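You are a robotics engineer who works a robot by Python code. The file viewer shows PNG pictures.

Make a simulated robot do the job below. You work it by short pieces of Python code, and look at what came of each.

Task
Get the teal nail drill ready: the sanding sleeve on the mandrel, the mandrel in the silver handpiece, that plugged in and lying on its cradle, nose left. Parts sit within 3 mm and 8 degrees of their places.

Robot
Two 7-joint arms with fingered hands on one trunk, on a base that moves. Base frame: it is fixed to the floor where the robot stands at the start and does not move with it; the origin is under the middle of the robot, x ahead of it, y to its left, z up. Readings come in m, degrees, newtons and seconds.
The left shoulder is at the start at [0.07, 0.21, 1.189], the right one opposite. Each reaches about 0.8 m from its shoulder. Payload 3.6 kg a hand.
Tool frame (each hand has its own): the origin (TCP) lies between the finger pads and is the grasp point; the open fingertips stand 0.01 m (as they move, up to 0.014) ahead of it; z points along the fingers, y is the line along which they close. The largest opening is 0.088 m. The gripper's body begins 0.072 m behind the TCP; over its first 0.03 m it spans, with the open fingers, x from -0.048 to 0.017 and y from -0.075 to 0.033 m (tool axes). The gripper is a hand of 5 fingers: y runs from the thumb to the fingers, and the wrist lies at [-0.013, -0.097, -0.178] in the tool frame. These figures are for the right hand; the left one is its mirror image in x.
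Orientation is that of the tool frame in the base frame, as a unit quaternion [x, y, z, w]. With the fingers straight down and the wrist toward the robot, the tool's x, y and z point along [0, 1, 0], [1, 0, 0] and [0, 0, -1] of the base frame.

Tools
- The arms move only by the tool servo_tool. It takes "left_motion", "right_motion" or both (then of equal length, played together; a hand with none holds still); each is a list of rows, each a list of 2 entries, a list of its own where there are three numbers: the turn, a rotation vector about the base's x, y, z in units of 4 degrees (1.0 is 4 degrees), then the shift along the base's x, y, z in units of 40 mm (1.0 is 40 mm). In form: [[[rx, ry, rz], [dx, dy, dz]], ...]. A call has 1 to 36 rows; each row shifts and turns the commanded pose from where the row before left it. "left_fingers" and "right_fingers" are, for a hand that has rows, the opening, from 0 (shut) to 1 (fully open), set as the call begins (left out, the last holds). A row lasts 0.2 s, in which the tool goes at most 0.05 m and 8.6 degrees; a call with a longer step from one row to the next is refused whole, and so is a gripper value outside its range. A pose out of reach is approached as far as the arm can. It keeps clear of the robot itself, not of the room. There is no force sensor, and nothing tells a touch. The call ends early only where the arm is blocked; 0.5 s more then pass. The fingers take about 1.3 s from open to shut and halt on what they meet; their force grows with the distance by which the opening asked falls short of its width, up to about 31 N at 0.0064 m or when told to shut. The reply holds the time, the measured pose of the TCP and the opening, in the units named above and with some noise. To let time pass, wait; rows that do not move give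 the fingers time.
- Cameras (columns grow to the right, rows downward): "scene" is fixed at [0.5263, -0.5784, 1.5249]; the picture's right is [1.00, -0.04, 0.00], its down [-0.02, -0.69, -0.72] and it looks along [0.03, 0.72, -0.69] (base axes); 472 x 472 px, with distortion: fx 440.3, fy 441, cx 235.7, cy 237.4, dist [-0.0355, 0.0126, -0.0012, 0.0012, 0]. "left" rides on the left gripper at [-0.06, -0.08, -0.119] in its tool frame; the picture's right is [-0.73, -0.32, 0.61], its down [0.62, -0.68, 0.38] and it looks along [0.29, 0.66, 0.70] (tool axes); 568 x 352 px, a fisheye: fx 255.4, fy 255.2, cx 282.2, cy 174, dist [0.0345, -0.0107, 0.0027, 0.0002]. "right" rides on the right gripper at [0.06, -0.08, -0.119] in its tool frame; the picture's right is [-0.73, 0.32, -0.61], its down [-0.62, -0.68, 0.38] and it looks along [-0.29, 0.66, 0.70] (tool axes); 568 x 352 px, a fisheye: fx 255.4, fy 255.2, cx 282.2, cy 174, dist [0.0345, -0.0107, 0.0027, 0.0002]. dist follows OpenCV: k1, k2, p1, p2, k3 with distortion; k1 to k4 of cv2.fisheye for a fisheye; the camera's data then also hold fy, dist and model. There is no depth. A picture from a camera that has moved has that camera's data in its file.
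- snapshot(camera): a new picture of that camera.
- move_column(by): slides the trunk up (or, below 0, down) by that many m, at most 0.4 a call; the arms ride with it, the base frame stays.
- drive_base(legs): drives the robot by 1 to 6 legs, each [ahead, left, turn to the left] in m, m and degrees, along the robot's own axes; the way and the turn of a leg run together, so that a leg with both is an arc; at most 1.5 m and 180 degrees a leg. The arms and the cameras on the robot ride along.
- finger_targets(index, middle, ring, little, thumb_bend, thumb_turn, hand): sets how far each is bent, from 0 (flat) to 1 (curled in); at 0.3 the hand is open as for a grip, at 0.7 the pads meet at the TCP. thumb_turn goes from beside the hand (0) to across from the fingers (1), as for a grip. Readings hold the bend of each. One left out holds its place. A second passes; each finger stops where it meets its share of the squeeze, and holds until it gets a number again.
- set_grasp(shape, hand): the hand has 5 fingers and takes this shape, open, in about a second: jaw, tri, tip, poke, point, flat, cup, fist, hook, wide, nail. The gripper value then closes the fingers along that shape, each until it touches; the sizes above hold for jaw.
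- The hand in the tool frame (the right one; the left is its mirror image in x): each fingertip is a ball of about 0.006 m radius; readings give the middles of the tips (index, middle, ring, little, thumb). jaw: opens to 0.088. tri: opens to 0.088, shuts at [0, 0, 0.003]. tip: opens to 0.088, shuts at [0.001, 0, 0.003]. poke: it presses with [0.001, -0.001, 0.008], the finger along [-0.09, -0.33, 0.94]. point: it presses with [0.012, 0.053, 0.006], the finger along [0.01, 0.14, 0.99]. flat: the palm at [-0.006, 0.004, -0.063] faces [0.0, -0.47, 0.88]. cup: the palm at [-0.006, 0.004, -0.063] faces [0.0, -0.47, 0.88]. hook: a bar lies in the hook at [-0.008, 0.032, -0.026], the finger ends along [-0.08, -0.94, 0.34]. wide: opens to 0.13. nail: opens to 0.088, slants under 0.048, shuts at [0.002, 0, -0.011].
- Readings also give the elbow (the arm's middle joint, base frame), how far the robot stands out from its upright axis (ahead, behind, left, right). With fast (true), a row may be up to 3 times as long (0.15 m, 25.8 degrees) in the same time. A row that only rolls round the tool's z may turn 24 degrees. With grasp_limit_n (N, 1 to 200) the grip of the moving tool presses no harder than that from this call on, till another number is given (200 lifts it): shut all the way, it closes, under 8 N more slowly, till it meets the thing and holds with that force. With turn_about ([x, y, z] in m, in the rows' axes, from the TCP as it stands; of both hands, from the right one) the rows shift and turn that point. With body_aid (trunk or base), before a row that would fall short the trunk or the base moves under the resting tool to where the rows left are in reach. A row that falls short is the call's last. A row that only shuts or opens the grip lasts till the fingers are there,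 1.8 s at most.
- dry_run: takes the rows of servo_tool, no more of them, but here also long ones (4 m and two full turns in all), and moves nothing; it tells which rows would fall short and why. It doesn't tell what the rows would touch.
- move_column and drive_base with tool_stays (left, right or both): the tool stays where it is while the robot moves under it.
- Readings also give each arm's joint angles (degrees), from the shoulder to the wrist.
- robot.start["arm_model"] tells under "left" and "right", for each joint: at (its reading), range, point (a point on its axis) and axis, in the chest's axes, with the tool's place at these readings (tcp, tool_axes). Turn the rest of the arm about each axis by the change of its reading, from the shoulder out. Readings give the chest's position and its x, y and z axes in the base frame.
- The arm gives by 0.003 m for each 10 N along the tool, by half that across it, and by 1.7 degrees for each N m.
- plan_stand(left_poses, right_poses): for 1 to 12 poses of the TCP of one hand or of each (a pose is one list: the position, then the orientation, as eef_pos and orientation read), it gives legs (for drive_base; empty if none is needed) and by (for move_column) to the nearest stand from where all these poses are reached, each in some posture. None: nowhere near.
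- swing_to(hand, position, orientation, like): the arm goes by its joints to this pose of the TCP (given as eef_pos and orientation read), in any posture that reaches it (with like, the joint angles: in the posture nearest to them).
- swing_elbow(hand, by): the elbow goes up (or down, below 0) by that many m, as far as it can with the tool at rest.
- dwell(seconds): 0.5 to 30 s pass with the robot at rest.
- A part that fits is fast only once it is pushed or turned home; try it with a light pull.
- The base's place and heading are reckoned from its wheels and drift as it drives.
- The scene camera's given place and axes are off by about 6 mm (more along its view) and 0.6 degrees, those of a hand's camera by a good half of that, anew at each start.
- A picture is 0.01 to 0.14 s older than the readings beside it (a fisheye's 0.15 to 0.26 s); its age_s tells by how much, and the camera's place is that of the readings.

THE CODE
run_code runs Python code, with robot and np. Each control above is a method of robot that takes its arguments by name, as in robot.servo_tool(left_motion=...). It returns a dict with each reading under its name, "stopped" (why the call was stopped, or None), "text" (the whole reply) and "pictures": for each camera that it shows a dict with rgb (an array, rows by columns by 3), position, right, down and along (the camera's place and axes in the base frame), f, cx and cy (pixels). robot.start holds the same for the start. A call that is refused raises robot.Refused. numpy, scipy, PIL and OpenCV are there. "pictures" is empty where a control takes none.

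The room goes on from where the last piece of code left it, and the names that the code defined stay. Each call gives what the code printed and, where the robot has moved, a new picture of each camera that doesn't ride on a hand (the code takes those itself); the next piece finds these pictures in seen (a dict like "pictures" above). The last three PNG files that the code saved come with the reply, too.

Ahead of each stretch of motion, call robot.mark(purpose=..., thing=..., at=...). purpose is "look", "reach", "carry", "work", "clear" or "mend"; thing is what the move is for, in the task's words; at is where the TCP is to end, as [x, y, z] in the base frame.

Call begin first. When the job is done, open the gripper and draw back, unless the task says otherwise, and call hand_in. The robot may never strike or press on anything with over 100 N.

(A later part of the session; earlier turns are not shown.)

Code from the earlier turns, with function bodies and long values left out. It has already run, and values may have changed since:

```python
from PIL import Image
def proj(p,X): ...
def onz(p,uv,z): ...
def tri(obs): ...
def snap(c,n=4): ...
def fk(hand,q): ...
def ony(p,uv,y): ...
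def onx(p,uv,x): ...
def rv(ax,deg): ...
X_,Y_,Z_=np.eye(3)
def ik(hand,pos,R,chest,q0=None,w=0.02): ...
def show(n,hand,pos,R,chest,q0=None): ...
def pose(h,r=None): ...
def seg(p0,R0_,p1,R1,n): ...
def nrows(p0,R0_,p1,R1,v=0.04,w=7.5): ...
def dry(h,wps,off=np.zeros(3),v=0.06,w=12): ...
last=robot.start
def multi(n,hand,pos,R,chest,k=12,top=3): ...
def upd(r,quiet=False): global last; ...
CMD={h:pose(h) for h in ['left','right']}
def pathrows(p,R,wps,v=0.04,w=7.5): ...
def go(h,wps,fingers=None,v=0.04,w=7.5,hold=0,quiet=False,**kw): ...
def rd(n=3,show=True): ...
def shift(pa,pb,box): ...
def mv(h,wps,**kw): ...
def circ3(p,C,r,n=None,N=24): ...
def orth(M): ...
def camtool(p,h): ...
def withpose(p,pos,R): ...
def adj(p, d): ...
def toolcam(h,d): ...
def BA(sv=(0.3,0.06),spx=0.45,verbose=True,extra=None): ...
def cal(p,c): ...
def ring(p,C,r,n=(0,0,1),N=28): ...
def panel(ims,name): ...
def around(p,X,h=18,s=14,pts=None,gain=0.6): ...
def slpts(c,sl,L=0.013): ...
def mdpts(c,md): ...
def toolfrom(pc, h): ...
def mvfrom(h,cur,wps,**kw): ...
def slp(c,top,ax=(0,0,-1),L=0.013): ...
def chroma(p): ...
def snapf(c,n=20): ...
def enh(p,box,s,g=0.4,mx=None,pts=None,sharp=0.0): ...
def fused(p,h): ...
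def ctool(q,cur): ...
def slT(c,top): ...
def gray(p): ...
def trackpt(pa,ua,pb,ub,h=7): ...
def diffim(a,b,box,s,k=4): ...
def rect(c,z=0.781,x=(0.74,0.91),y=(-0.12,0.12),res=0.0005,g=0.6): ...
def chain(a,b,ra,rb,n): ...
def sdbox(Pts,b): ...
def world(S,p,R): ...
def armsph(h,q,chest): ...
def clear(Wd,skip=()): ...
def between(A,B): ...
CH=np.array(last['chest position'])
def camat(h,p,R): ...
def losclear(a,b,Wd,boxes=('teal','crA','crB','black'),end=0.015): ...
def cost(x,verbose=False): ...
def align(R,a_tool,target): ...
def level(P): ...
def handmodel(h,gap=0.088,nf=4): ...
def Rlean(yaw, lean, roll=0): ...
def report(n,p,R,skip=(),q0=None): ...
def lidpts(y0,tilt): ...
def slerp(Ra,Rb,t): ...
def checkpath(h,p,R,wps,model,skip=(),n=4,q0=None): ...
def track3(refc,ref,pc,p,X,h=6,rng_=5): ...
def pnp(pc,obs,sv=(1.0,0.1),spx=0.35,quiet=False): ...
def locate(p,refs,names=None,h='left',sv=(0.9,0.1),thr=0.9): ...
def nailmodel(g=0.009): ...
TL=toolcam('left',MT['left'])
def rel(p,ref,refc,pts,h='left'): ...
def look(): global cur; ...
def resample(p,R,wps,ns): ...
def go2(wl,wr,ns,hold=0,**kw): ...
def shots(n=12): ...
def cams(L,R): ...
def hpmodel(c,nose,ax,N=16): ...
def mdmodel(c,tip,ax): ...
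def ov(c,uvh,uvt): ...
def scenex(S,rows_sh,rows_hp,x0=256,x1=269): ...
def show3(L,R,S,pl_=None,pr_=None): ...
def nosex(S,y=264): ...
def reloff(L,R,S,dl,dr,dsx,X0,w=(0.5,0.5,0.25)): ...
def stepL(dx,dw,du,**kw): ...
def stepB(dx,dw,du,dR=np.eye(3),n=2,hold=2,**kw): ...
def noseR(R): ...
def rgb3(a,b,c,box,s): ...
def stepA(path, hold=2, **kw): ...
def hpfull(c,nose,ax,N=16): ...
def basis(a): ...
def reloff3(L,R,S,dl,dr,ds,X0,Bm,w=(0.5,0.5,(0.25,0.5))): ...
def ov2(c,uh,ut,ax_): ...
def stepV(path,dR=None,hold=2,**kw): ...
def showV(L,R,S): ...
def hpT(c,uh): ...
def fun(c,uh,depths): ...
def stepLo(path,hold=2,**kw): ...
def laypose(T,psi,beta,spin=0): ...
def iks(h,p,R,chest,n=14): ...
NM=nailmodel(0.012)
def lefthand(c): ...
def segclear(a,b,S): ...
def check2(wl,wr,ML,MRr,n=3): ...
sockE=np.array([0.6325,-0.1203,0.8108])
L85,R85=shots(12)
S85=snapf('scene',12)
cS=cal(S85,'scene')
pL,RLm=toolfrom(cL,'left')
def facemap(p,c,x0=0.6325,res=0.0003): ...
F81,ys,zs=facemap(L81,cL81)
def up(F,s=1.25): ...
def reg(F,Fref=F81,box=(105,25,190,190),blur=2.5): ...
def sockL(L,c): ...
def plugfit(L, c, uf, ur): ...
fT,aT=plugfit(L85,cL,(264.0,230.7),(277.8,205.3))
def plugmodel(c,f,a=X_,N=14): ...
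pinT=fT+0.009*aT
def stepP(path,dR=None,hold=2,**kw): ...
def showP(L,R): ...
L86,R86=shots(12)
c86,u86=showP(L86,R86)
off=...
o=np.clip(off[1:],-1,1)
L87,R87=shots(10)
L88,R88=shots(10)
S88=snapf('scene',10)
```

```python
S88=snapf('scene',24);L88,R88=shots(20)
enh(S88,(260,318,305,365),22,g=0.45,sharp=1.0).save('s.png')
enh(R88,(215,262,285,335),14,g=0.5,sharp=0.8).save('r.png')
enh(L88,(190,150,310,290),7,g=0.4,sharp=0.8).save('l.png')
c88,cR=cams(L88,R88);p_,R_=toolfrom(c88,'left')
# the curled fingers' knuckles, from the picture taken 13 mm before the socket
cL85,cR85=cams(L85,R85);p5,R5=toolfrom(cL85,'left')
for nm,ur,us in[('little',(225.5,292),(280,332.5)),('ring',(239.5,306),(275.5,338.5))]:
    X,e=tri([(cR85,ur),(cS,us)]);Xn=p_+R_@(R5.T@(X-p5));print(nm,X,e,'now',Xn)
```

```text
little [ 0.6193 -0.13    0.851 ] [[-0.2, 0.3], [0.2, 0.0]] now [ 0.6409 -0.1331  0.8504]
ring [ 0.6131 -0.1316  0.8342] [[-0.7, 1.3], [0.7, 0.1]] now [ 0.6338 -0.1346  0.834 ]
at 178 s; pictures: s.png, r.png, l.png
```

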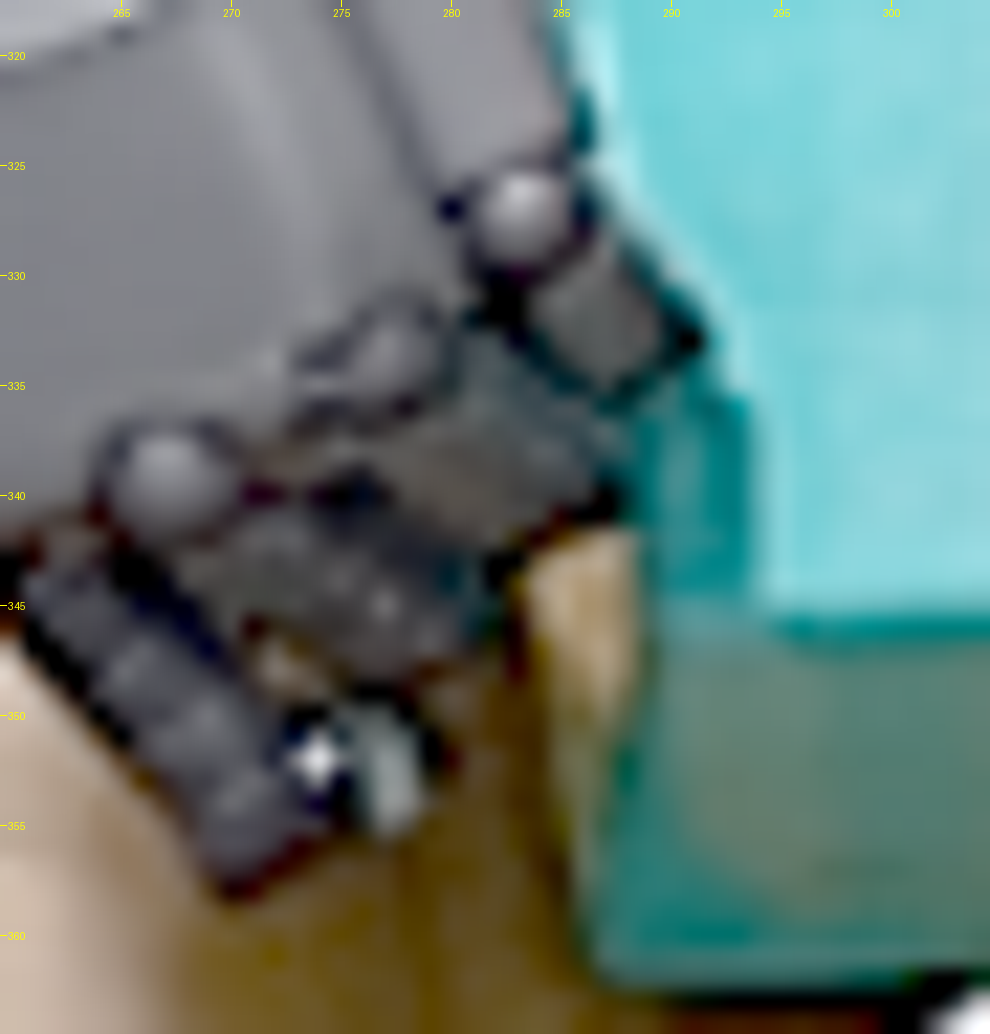

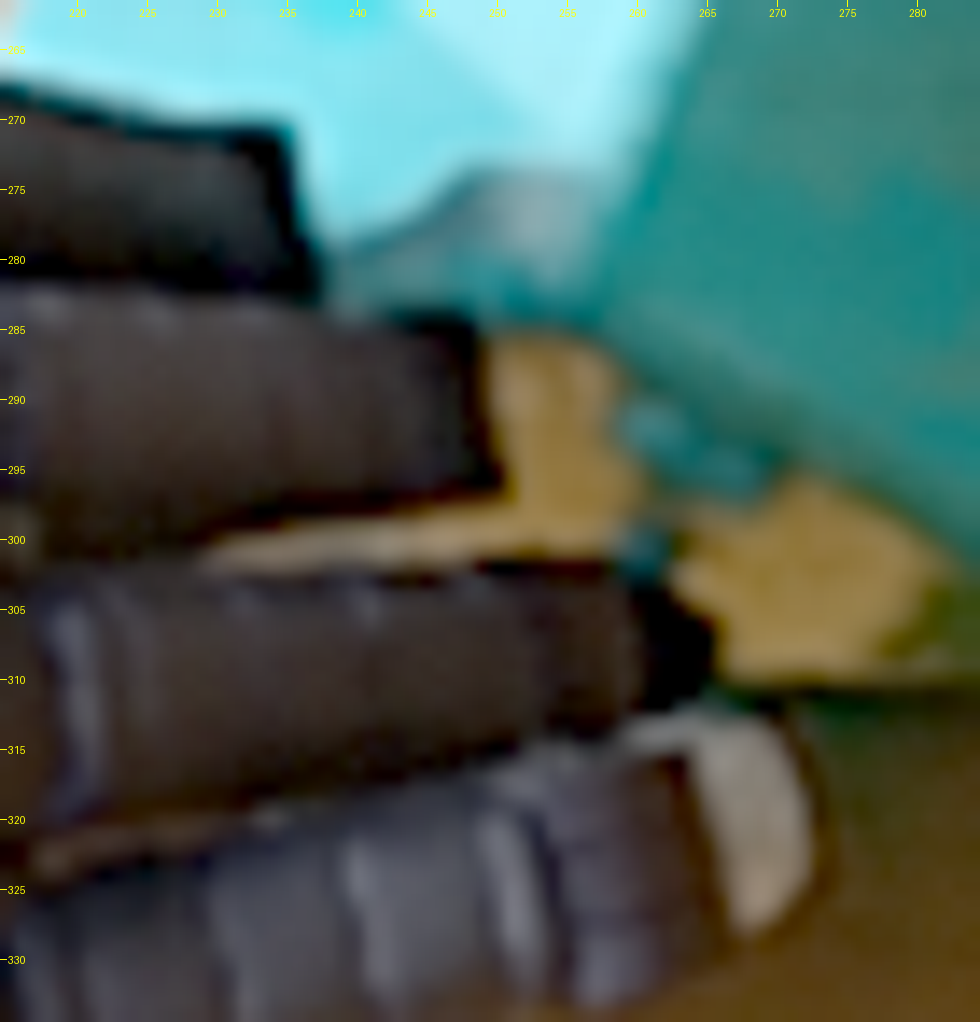

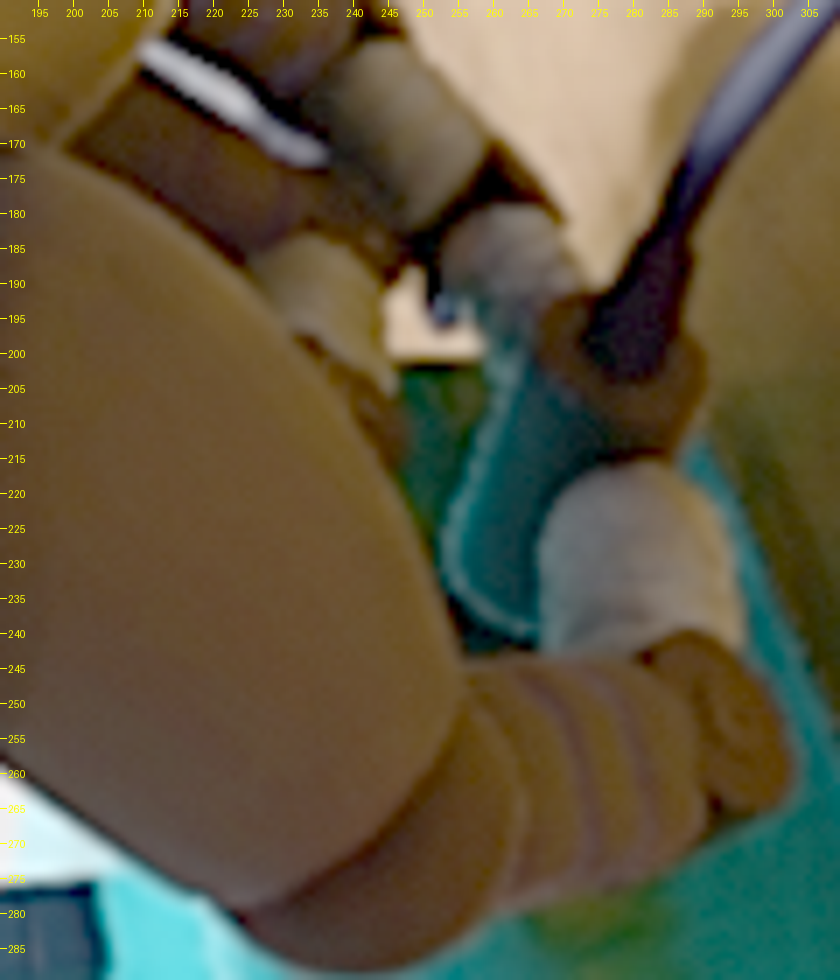

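```python
pivT=np.array([-0.003,-0.0008,-0.0115])
pl,Rl=CMD['left'];piv=pl+Rl@pivT+[-0.002,0,0]
wl=[(piv-Rl@pivT,Rl)]+[(piv-(rv(Y_,-a)@Rl)@pivT,rv(Y_,-a)@Rl) for a in(4,8,12,16)]
rows,p_,R_=resample(pl,Rl,wl,[1]*5)
r=robot.servo_tool(left_motion=rows+[[[0,0,0],[0,0,0]]]*2,grasp_limit_n=3.5);upd(r,True);CMD['left']=(p_,R_)
print(r['time'],r['stopped'],pose('left')[0]-p_,r['left_finger_gap'],r['left_fingertips'],r['left_joint angles'])
L89,R89=shots(10);S89=snapf('scene',10)
c89,cR=cams(L89,R89);S_=sockL(L89,c89)
panel([enh(L89,(235,180,305,260),8,g=0.45,sharp=0.8,pts=plugmodel(c89,S_-[0.004,0,0])),enh(R89,(215,262,285,335),8,g=0.55,sharp=0.8)],'l.png')
enh(S89,(255,315,305,365),16,g=0.45,sharp=1.0).save('s.png')
```

```text
179.8 None [-0.0012 -0.0007 -0.0012] 0.0105 [[-0.0016, 0.0099, -0.0099], [0.0073, -0.0029, -0.0463], [0.021, -0.0041, -0.0512], [0.0302, -0.0059, -0.0559], [-0.0015, -0.013, -0.0111]] [85.0, 21.3, -114.6, 110.3, 12.1, -42.4, 27.8]
reg -0.8 -6.8 0.9 [ 0.6325 -0.1199  0.8106]
at 180 s; pictures: scene, l.png, s.png
```

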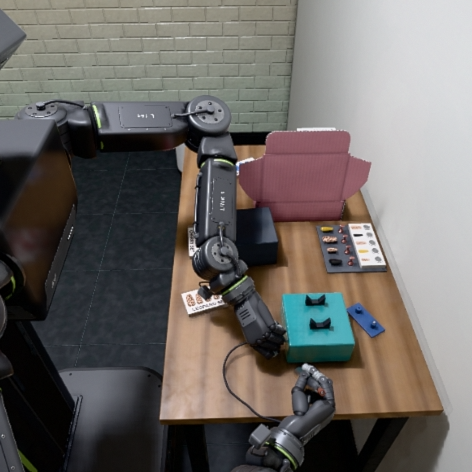

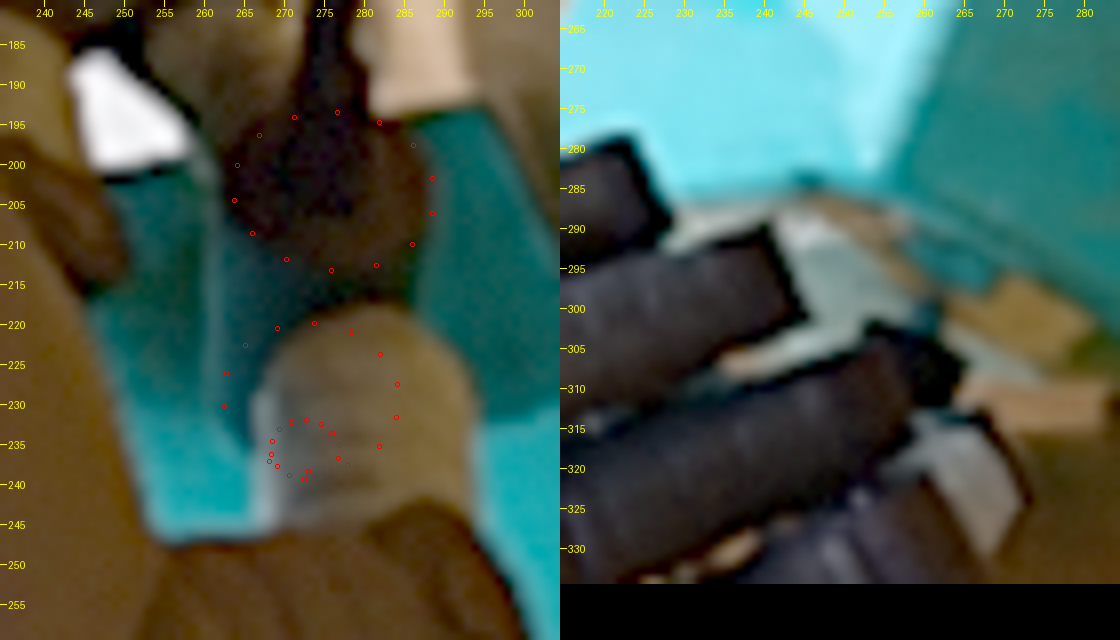

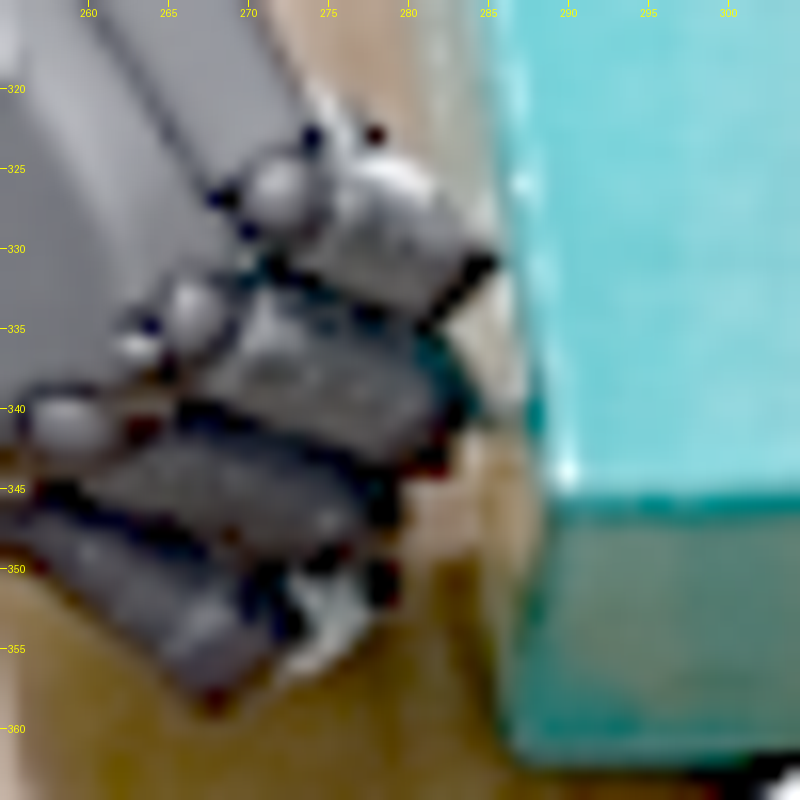

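```python
pinT=RLm.T@np.zeros(3)+pivT
r=stepP([(0,0,0),(2.0,0,0),(2.0,0,0),(2.0,0,0)],grasp_limit_n=13)
L90,R90=shots(10);S90=snapf('scene',10)
c90,cR=cams(L90,R90);S_=sockL(L90,c90)
panel([enh(L90,(235,180,305,260),8,g=0.45,sharp=0.8,pts=plugmodel(c90,S_)),enh(R90,(225,272,285,335),10,g=0.55,sharp=0.8,pts=plugmodel(cR,sockE)+(np.array((261.2,300.1))-proj(cR,sockE)))],'l.png')
rgb3(S85,S90,S90,(240,280,365,375),8).save('s.png')
```

```text
181.6 None L [ 0.6245 -0.1229  0.8041] err [-4.1 -1.5 -1.6] gap 0.011 [-0.0037, 0.0111, -0.0107] [-0.0029, -0.0133, -0.0113] | R gap 0.0091
reg -2.1 -8.1 0.9 [ 0.6325 -0.1203  0.8102]
at 182 s; pictures: scene, l.png, s.png
```

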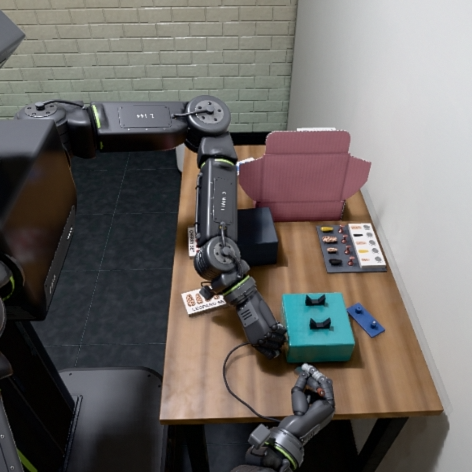

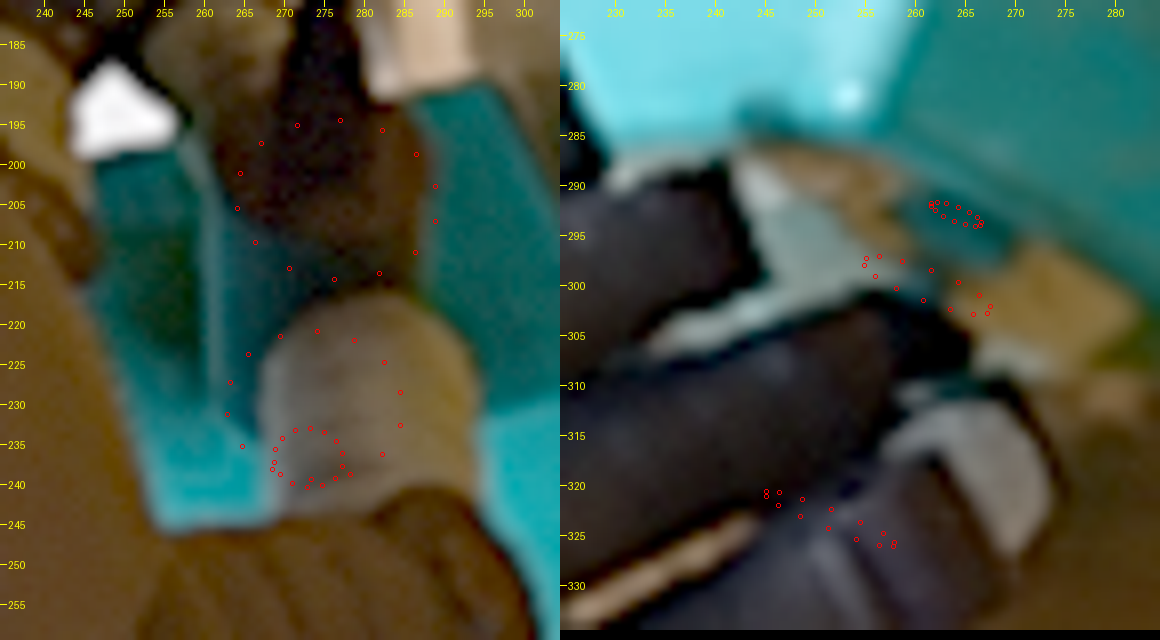

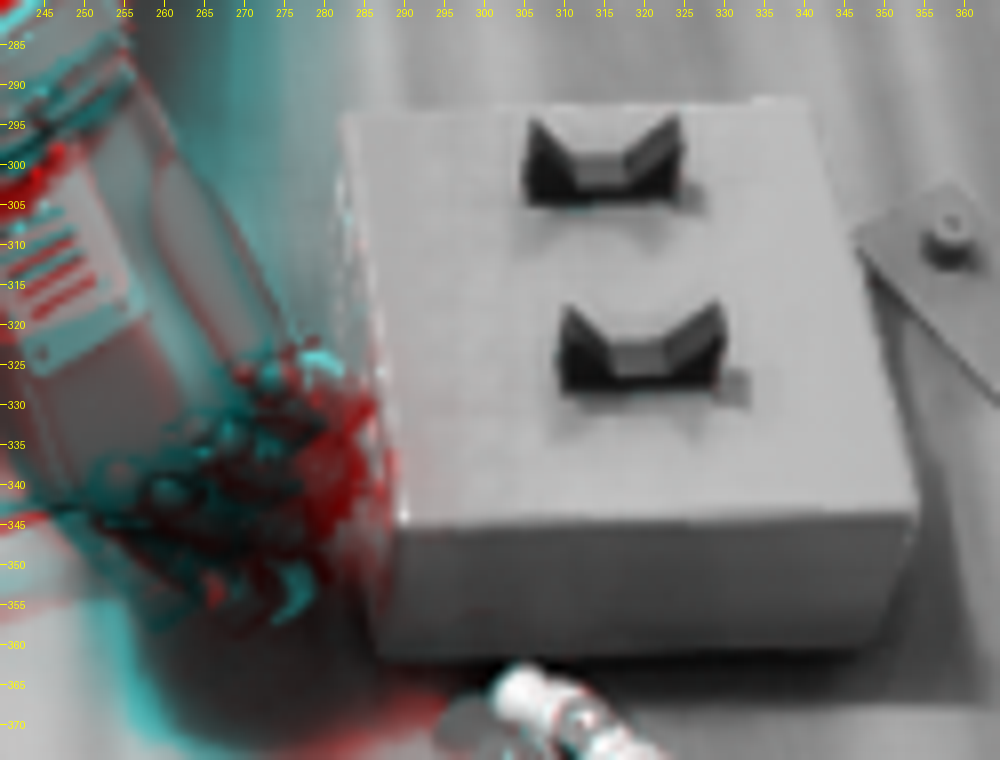

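```python
for nm,L,R,tips in[('88',L88,R88,[[-0.0028,0.01,-0.011],[-0.0035,-0.0116,-0.0121]]),('89',L89,R89,[[-0.0016,0.0099,-0.0099],[-0.0015,-0.013,-0.0111]]),('90',L90,R90,[[-0.0037,0.0111,-0.0107],[-0.0029,-0.0133,-0.0113]])]:
    c=cams(L,R)[0];S_=sockL(L,c);p_,R_=toolfrom(c,'left');print(nm,'pinch - socket mm',((p_+R_@np.mean(tips,0)-S_)*1000).round(1))
L90,R90=shots(24);c90,cR=cams(L90,R90);S_=sockL(L90,c90)
panel([enh(L90,(245,180,305,250),9,g=0.4,sharp=1.0),enh(L90,(245,180,305,250),9,g=0.4,sharp=1.0,pts=plugmodel(c90,S_-[0.004,0,0]))],'l.png')
panel([enh(R85,(240,285,280,330),13,g=0.5,sharp=1.0),enh(R90,(240,285,280,330),13,g=0.5,sharp=1.0)],'r.png')
J=lambda c,X0:np.array([(proj(c,X0+0.001*e)-proj(c,X0)) for e in np.eye(3)]).round(2)
print(J(c90,S_-[0.029,0,0]),J(c90,S_-[0.004,0,0]),J(cR,sockE))
F90,_,_=facemap(L90,c90);panel([up(F81),up(F90)],'s.png')
```

```text
reg 0.0 -6.8 0.86 [ 0.6325 -0.1196  0.8106]
88 pinch - socket mm [-20.9  -2.   -0.2]
reg -0.8 -6.8 0.9 [ 0.6325 -0.1199  0.8106]
89 pinch - socket mm [-19.9   0.1   0.6]
reg -2.1 -8.1 0.9 [ 0.6325 -0.1203  0.8102]
90 pinch - socket mm [-17.6  -1.1  -0.3]
reg -2.1 -8.1 0.9 [ 0.6325 -0.1203  0.8102]
[[-0.13  1.22]
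 [ 0.61  1.47]
 [-1.86  0.39]] [[-0.1   0.92]
 [ 0.52  1.38]
 [-1.62  0.38]] [[ 0.37 -0.9 ]
 [-0.55 -0.  ]
 [-0.79 -0.44]]
at 182 s; pictures: l.png, r.png, s.png
```

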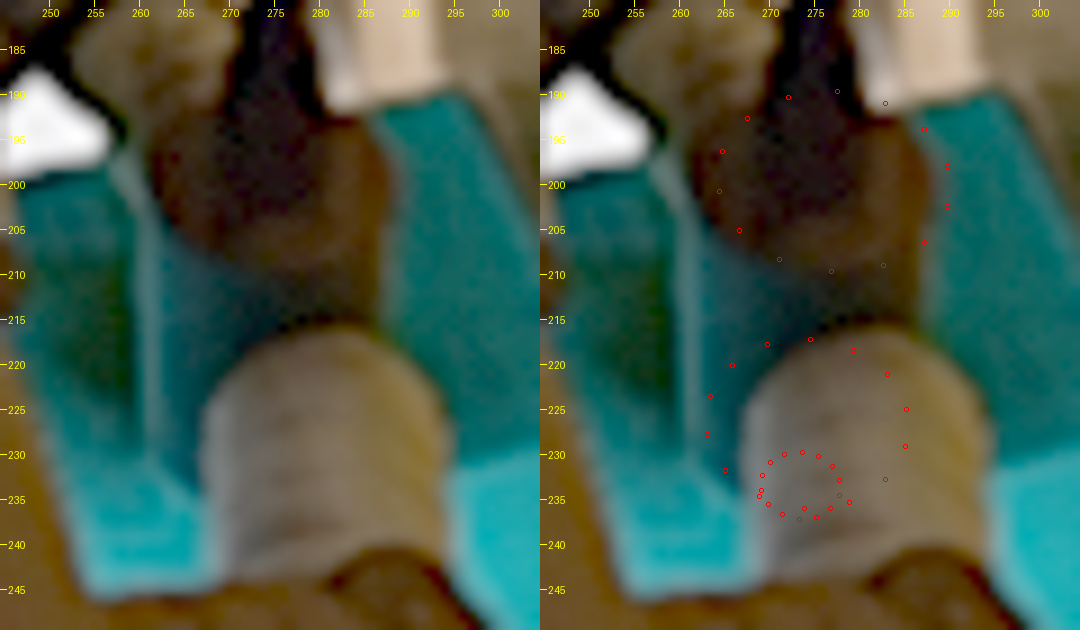

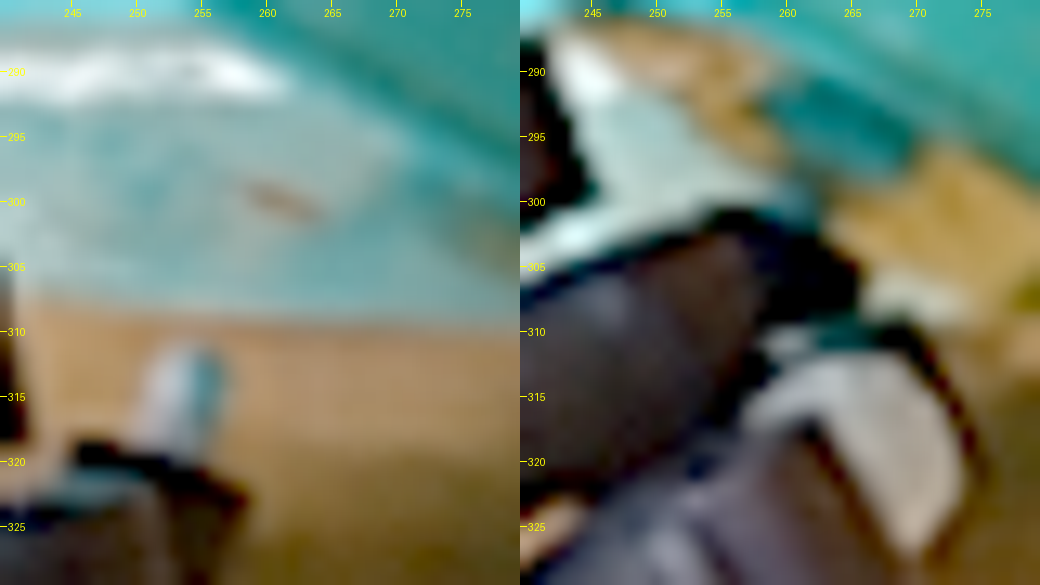

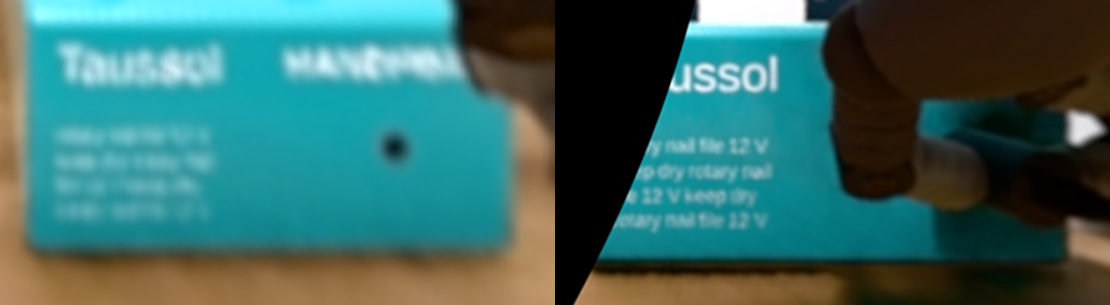

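```python
import inspect
L,R=shots(12)
S=snapf('scene',12)
Image.fromarray(L['rgb']).resize((1136,704),Image.BICUBIC).save('a.png')
Image.fromarray(R['rgb']).resize((1136,704),Image.BICUBIC).save('b.png')
panel([enh(L,(240,180,305,255),9,g=0.45,sharp=0.8),enh(R,(235,280,285,340),11,g=0.7,sharp=0.8)],'l.png')
print(pose('left'),pinT,pivT)
```

```text
(array([ 0.6245, -0.1229,  0.8041]), array([[ 0.7067,  0.0097,  0.7074],
       [ 0.0051, -1.    ,  0.0086],
       [ 0.7075, -0.0025, -0.7067]])) [-0.003  -0.0008 -0.0115] [-0.003  -0.0008 -0.0115]
at 182 s; pictures: a.png, b.png, l.png
```

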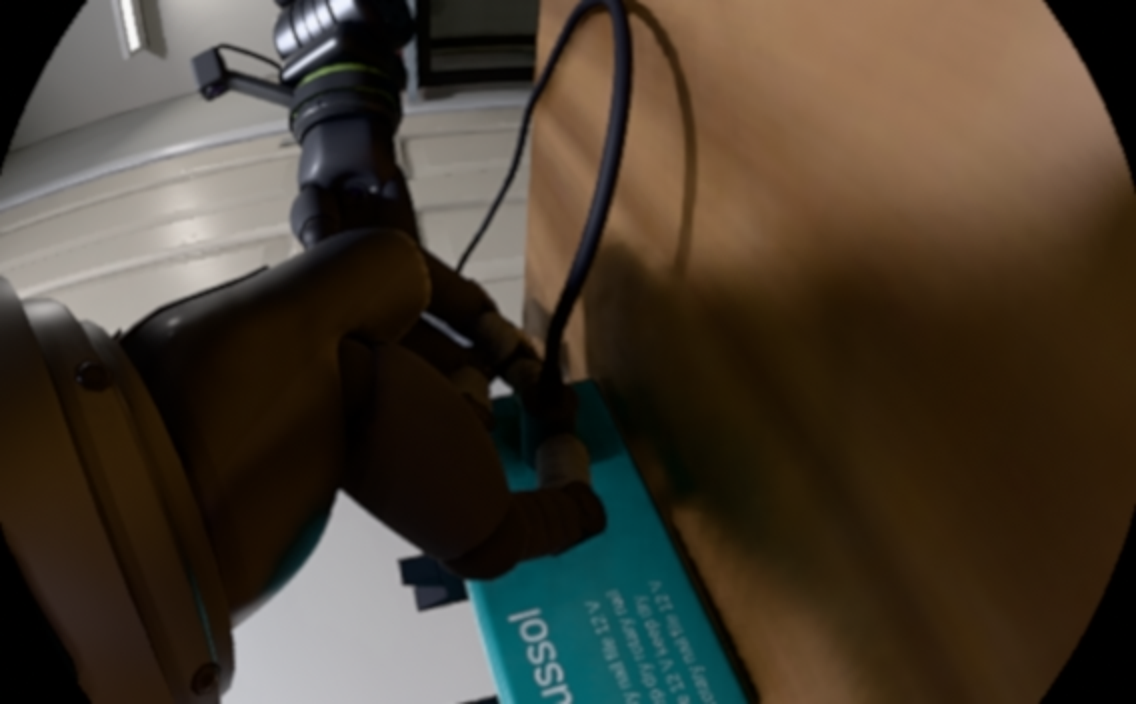

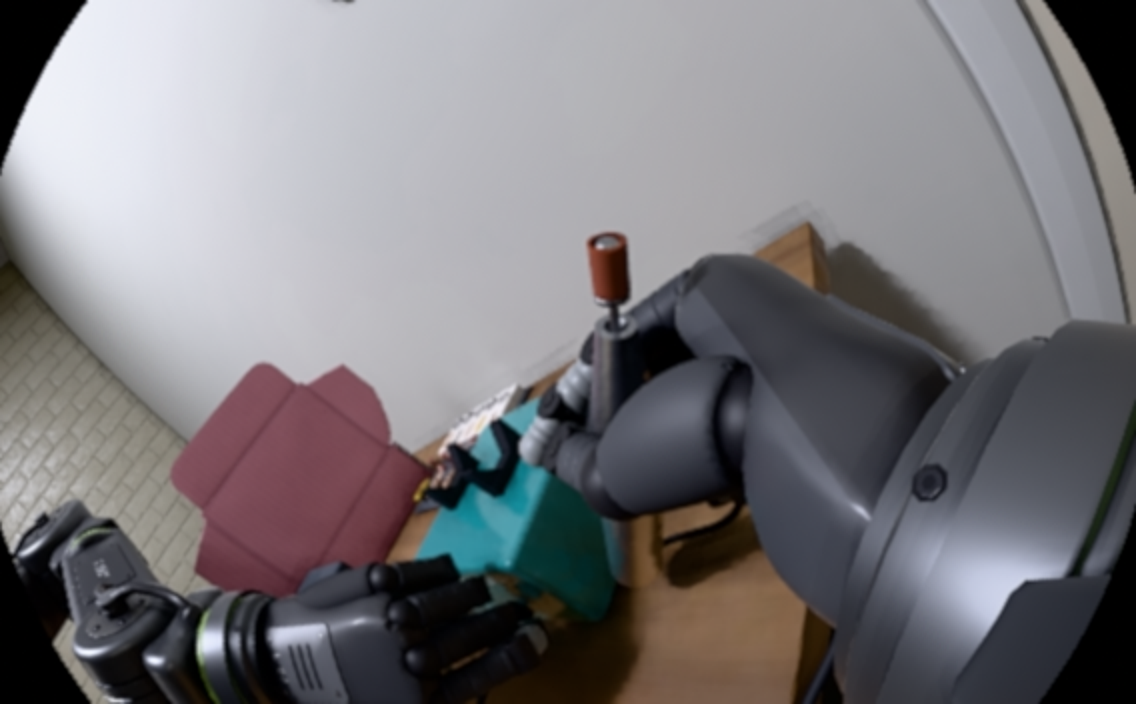

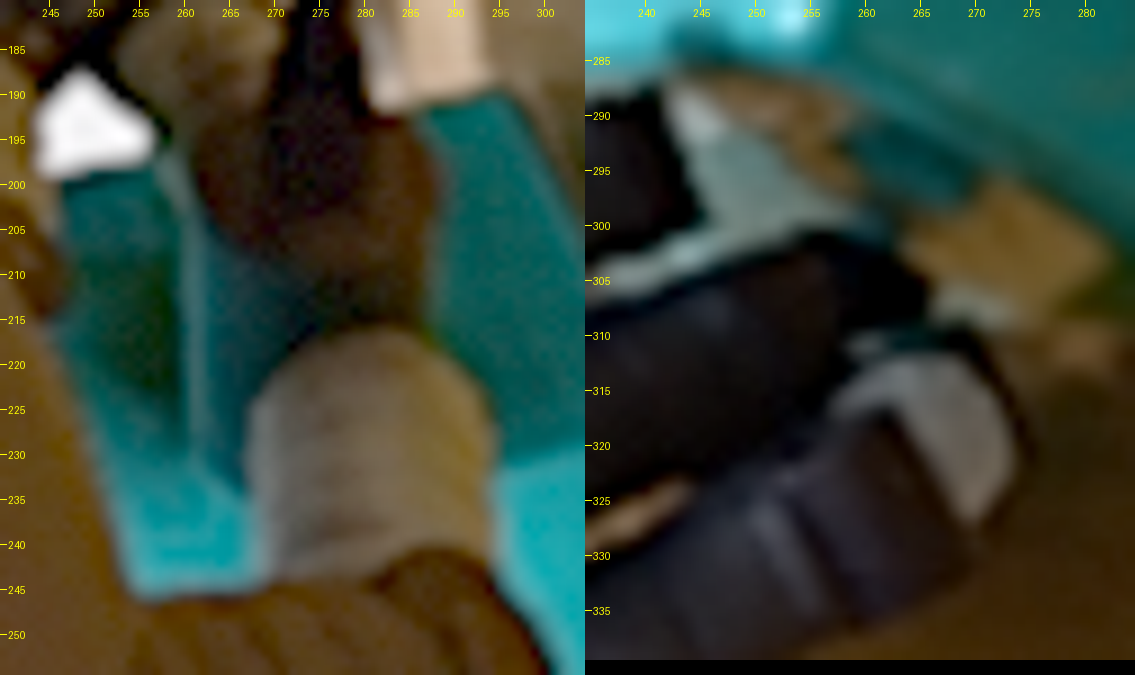

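```python
pm,Rm=pose('left');piv=pm+Rm@pivT
print(piv)
for dl in (0,3,6,9,12):
    for sg in (1,):
        Rn=rv(Y_,-dl)@Rm
        p=piv+np.array([0.004,0.001,0])-Rn@pivT
        q,e,a,mg,el=ik('left',p,Rn,CH,last['left_joint angles'])
        Wd=world(NM,p,Rn);c=clear(np.vstack([Wd,armsph('left',q,CH)]),('hp',))
        k=sorted(c,key=c.get)[:4]
        print(dl,Rn[:,2].round(2),np.round(q),round(mg),{x:round(c[x]*1000,1) for x in k})
print(last['left_fingertips'])
```

```text
[ 0.6142 -0.1222  0.8101]
0 [ 0.71  0.01 -0.71] [ 60.  25. -87. 108.  20. -47.  -7.] 34 {'teal': -1.6, 'table': 23.8, 'leo': 38.8, 'crB': 41.3}
3 [ 0.74  0.01 -0.67] [ 60.  25. -88. 108.  15. -47.  -4.] 34 {'teal': -0.1, 'table': 23.7, 'leo': 32.8, 'crB': 43.6}
6 [ 0.78  0.01 -0.63] [ 52.  25. -81. 109.  12. -48. -11.] 33 {'teal': 1.5, 'table': 23.7, 'leo': 26.9, 'crB': 45.9}
9 [ 0.81  0.01 -0.59] [ 50.  25. -81. 109.   7. -48. -11.] 33 {'teal': 3.0, 'leo': 21.1, 'table': 23.5, 'black': 45.1}
12 [ 0.84  0.01 -0.54] [ 46.  24. -77. 110.   3. -48. -15.] 33 {'teal': 4.6, 'leo': 15.6, 'table': 16.7, 'black': 43.4}
[[-0.0037, 0.0111, -0.0107], [0.0073, -0.0019, -0.0487], [0.0203, -0.0036, -0.0546], [0.0312, -0.0058, -0.0595], [-0.0029, -0.0133, -0.0113]]
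at 182 s; pictures: none, as the robot has not moved
```

```python
robot.mark(purpose='work',thing='plug into the socket',at=[0.627,-0.1215,0.805])
L0,R0_=L,R
pl,Rl=CMD['left'];t0=pl+Rl@pinT
steps=[((-2,0.3,-0.3),3.5),((-2,0.6,-0.6),7),((-0.5,1.4,-0.6),6),((1,0.6,-1.8),6),((2,-0.4,-0.8),6),((3,0.6,-0.6),6)]
wl=[]
for d,a in steps:
    Ri=rv(Y_,-a)@Rl;wl.append((t0+np.array(d)/1000-Ri@pinT,Ri))
rows,p,Rn=resample(pl,Rl,wl,[1]*len(wl));rows+=[[[0,0,0],[0,0,0]]]*2
r=robot.servo_tool(left_motion=rows,grasp_limit_n=17);upd(r,True);CMD['left']=(p,Rn);pm,Rm=pose('left')
print(r['time'],r['stopped'],'L',pm,'err',np.round((pm-p)*1000,1),'piv',pm+Rm@pivT,'gap',r['left_finger_gap'],r['left_fingertips'][0],r['left_fingertips'][4],'| R gap',r['right_finger_gap'])
L,R=shots(12)
panel([enh(L,(240,180,305,255),9,g=0.45,sharp=0.8),enh(R,(235,280,285,340),11,g=0.7,sharp=0.8)],'l.png')
Image.fromarray(R['rgb']).resize((1136,704),Image.BICUBIC).save('b.png')
```

```text
183.9 None L [ 0.6285 -0.1216  0.8042] err [-3.7 -0.8 -2. ] piv [ 0.6177 -0.1209  0.8091] gap 0.0095 [-0.0037, 0.0111, -0.0107] [-0.0029, -0.0133, -0.0113] | R gap 0.0092
at 184 s; pictures: scene, l.png, b.png
```

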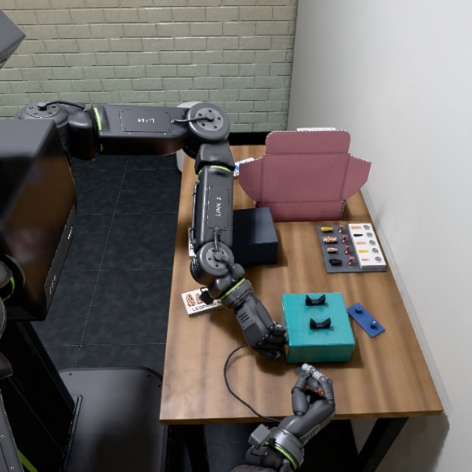

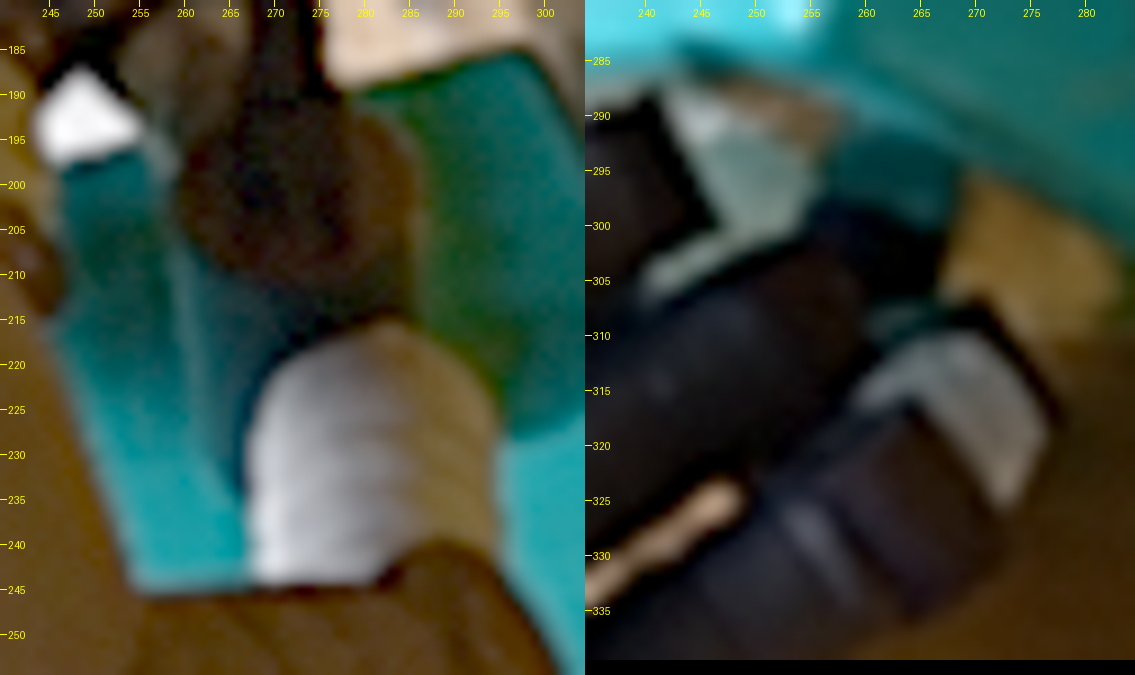

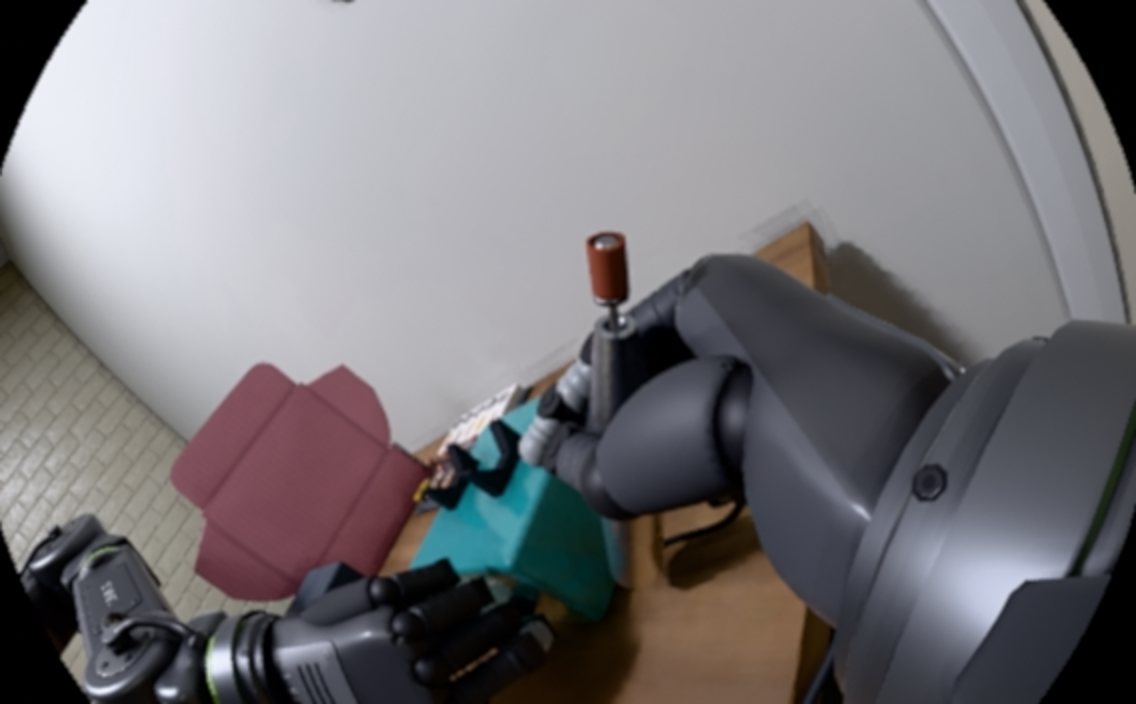

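```python
S=snapf('scene',12)
cr=cams(L,R)[1]
pm,Rm=pose('left');piv=pm+Rm@pivT
panel([enh(R0_,(240,282,280,322),14,g=0.5,sharp=0.8,pts=np.array([[261.2,300.1]])),enh(R,(240,282,280,322),14,g=0.5,sharp=0.8,pts=np.array([[261.2,300.1]]))],'l.png')
panel([rgb3(R0_,R,R,(190,200,320,340),5),rgb3(S85,S,S,(265,280,365,380),6)],'a.png')
```

```text
at 184 s; pictures: l.png, a.png
```

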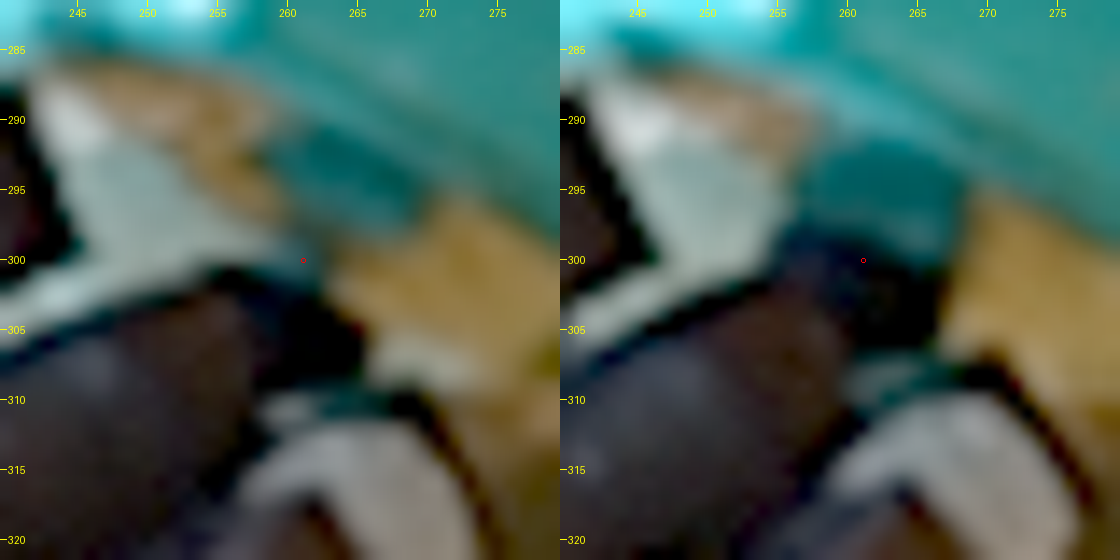

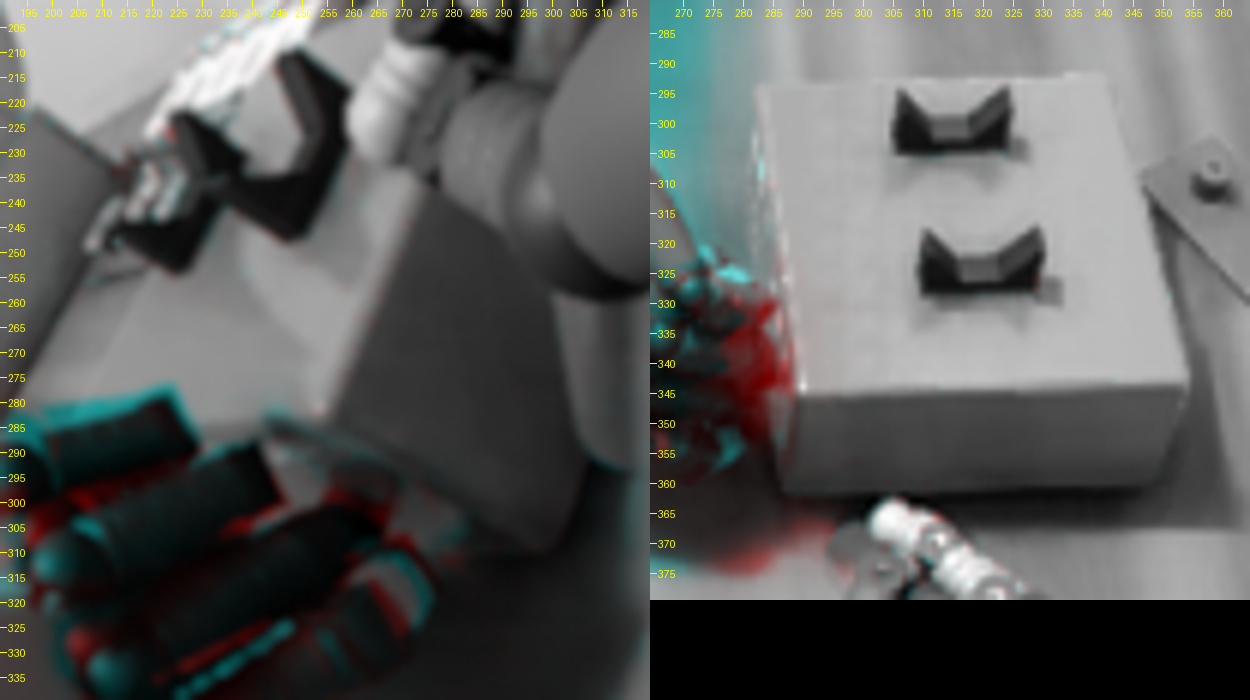

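```python
import time
qR=last['right_joint angles']
q_out=[103,-10,-127,100,57,-71,100]
for dch in [(0,0,0),(0,0,0.09),(0,0.1,0.0),(0,0.2,0.0),(0,0.2,0.09),(0,0.3,0.0)]:
    ch=CH+np.array(dch)
    for beta in (9,):
        for spin in (15,0,-15,-30):
            p,R_,a=laypose((0.6932,-0.128,0.859),0,beta,spin)
            s=[]
            for q0 in (qR,q_out):
                q,e,an,mg,el=ik('right',p,R_,ch,q0)
                s.append((np.round(q).astype(int).tolist(),round(mg),round(e*1000),round(an)))
            print(dch,beta,spin,p.round(3),s)
```

```text
(0, 0, 0) 9 15 [ 0.681 -0.041  0.853] [([105, -9, -127, 69, 87, -73, 60], 8, 0, 0), ([105, -9, -127, 69, 87, -73, 60], 8, 0, 0)]
(0, 0, 0) 9 0 [ 0.687 -0.041  0.85 ] [([106, -10, -130, 77, 74, -74, 80], 7, 0, 0), ([106, -10, -130, 77, 74, -74, 80], 7, 0, 0)]
(0, 0, 0) 9 -15 [ 0.693 -0.041  0.849] [([107, -14, -135, 82, 63, -78, 98], 3, 0, 0), ([107, -14, -135, 82, 63, -78, 98], 3, 0, 0)]
(0, 0, 0) 9 -30 [ 0.699 -0.041  0.85 ] [([23, -22, -35, 81, -67, -77, 33], 1, 0, 0), ([108, -23, -146, 82, 62, -81, 116], 0, 0, 0)]
(0, 0, 0.09) 9 15 [ 0.681 -0.041  0.853] [([89, -9, -124, 61, 73, -73, 61], 8, 0, 0), ([89, -9, -124, 61, 73, -73, 61], 8, 0, 0)]
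(0, 0, 0.09) 9 0 [ 0.687 -0.041  0.85 ] [([89, -10, -128, 69, 59, -76, 81], 5, 0, 0), ([89, -10, -128, 69, 59, -76, 81], 5, 0, 0)]
(0, 0, 0.09) 9 -15 [ 0.693 -0.041  0.849] [([24, -20, -34, 71, -55, -77, 32], 3, 0, 0), ([89, -13, -134, 71, 49, -81, 98], 0, 0, 0)]
(0, 0, 0.09) 9 -30 [ 0.699 -0.041  0.85 ] [([22, -18, -39, 68, -68, -73, 49], 5, 0, 0), ([90, -21, -147, 69, 51, -81, 115], 0, 4, 3)]
(0, 0.1, 0.0) 9 15 [ 0.681 -0.041  0.853] [([109, 7, -130, 86, 80, -69, 62], 12, 0, 0), ([109, 7, -130, 86, 80, -69, 62], 12, 0, 0)]
(0, 0.1, 0.0) 9 0 [ 0.687 -0.041  0.85 ] [([110, 6, -134, 94, 66, -70, 84], 11, 0, 0), ([110, 6, -134, 94, 66, -70, 84], 11, 0, 0)]
(0, 0.1, 0.0) 9 -15 [ 0.693 -0.041  0.849] [([111, 0, -140, 98, 55, -75, 104], 6, 0, 0), ([111, 0, -140, 98, 55, -75, 104], 6, 0, 0)]
(0, 0.1, 0.0) 9 -30 [ 0.699 -0.041  0.85 ] [([17, -13, -27, 98, -60, -71, 22], 10, 0, 0), ([111, -7, -147, 98, 50, -81, 121], 0, 2, 2)]
(0, 0.2, 0.0) 9 15 [ 0.681 -0.041  0.853] [([111, 15, -147, 63, -49, 53, 172], 0, 53, 30), ([109, 25, -130, 95, 71, -68, 58], 13, 0, 0)]
(0, 0.2, 0.0) 9 0 [ 0.687 -0.041  0.85 ] [([110, 25, -133, 103, 54, -71, 79], 10, 0, 0), ([110, 25, -133, 103, 54, -71, 79], 10, 0, 0)]
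(0, 0.2, 0.0) 9 -15 [ 0.693 -0.041  0.849] [([110, 20, -140, 108, 40, -76, 100], 5, 0, 0), ([110, 20, -140, 108, 40, -76, 100], 5, 0, 0)]
(0, 0.2, 0.0) 9 -30 [ 0.699 -0.041  0.85 ] [([111, 15, -147, 108, 33, -81, 117], 0, 5, 3), ([111, 15, -147, 108, 33, -81, 117], 0, 5, 3)]
(0, 0.2, 0.09) 9 15 [ 0.681 -0.041  0.853] [([93, 24, -125, 89, 59, -68, 61], 13, 0, 0), ([93, 24, -125, 89, 59, -68, 61], 13, 0, 0)]
(0, 0.2, 0.09) 9 0 [ 0.687 -0.041  0.85 ] [([92, 25, -128, 96, 41, -72, 80], 9, 0, 0), ([92, 25, -128, 96, 41, -72, 80], 9, 0, 0)]
(0, 0.2, 0.09) 9 -15 [ 0.693 -0.041  0.849] [([90, 23, -132, 98, 26, -80, 98], 1, 0, 0), ([90, 23, -132, 98, 26, -80, 98], 1, 0, 0)]
(0, 0.2, 0.09) 9 -30 [ 0.699 -0.041  0.85 ] [([18, 16, -38, 97, -43, -72, 44], 9, 0, 0), ([95, 13, -147, 96, 25, -81, 120], 0, 8, 4)]
(0, 0.3, 0.0) 9 15 [ 0.681 -0.041  0.853] [([114, 31, -147, 71, -60, 49, 172], 0, 45, 25), ([106, 43, -125, 98, 62, -69, 46], 12, 0, 0)]
(0, 0.3, 0.0) 9 0 [ 0.687 -0.041  0.85 ] [([103, 46, -124, 106, 43, -71, 64], 10, 0, 0), ([101, 47, -122, 106, 42, -72, 63], 9, 0, 0)]
(0, 0.3, 0.0) 9 -15 [ 0.693 -0.041  0.849] [([93, 50, -117, 111, 21, -78, 76], 3, 0, 0), ([93, 50, -117, 111, 21, -78, 76], 3, 0, 0)]
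(0, 0.3, 0.0) 9 -30 [ 0.699 -0.041  0.85 ] [([14, 18, -16, 112, -29, -68, 20], 13, 0, 0), ([108, 35, -147, 112, 15, -81, 110], 0, 1, 1)]
at 184 s; pictures: none, as the robot has not moved
```

```python
robot.mark(purpose='work',thing='plug: push home and try with a light pull',at=[0.627,-0.1216,0.805])
Rflush=R
r=stepP([(1.2,0,0),(-2.5,-0.2,-0.4),(-3.7,-0.2,-0.4)],hold=3)
pm,Rm=pose('left');print(pm+Rm@pivT)
L,R=shots(12)
panel([enh(Rflush,(240,282,280,322),14,g=0.5,sharp=0.8,pts=np.array([[261.2,300.1]])),enh(R,(240,282,280,322),14,g=0.5,sharp=0.8,pts=np.array([[261.2,300.1]]))],'l.png')
```

```text
185.3 None L [ 0.6275 -0.1222  0.8026] err [ 0.3 -1.  -2.8] gap 0.0086 [-0.0021, 0.01, -0.0106] [-0.0024, -0.0134, -0.0113] | R gap 0.0092
[ 0.6167 -0.1216  0.8075]
at 185 s; pictures: scene, l.png
```

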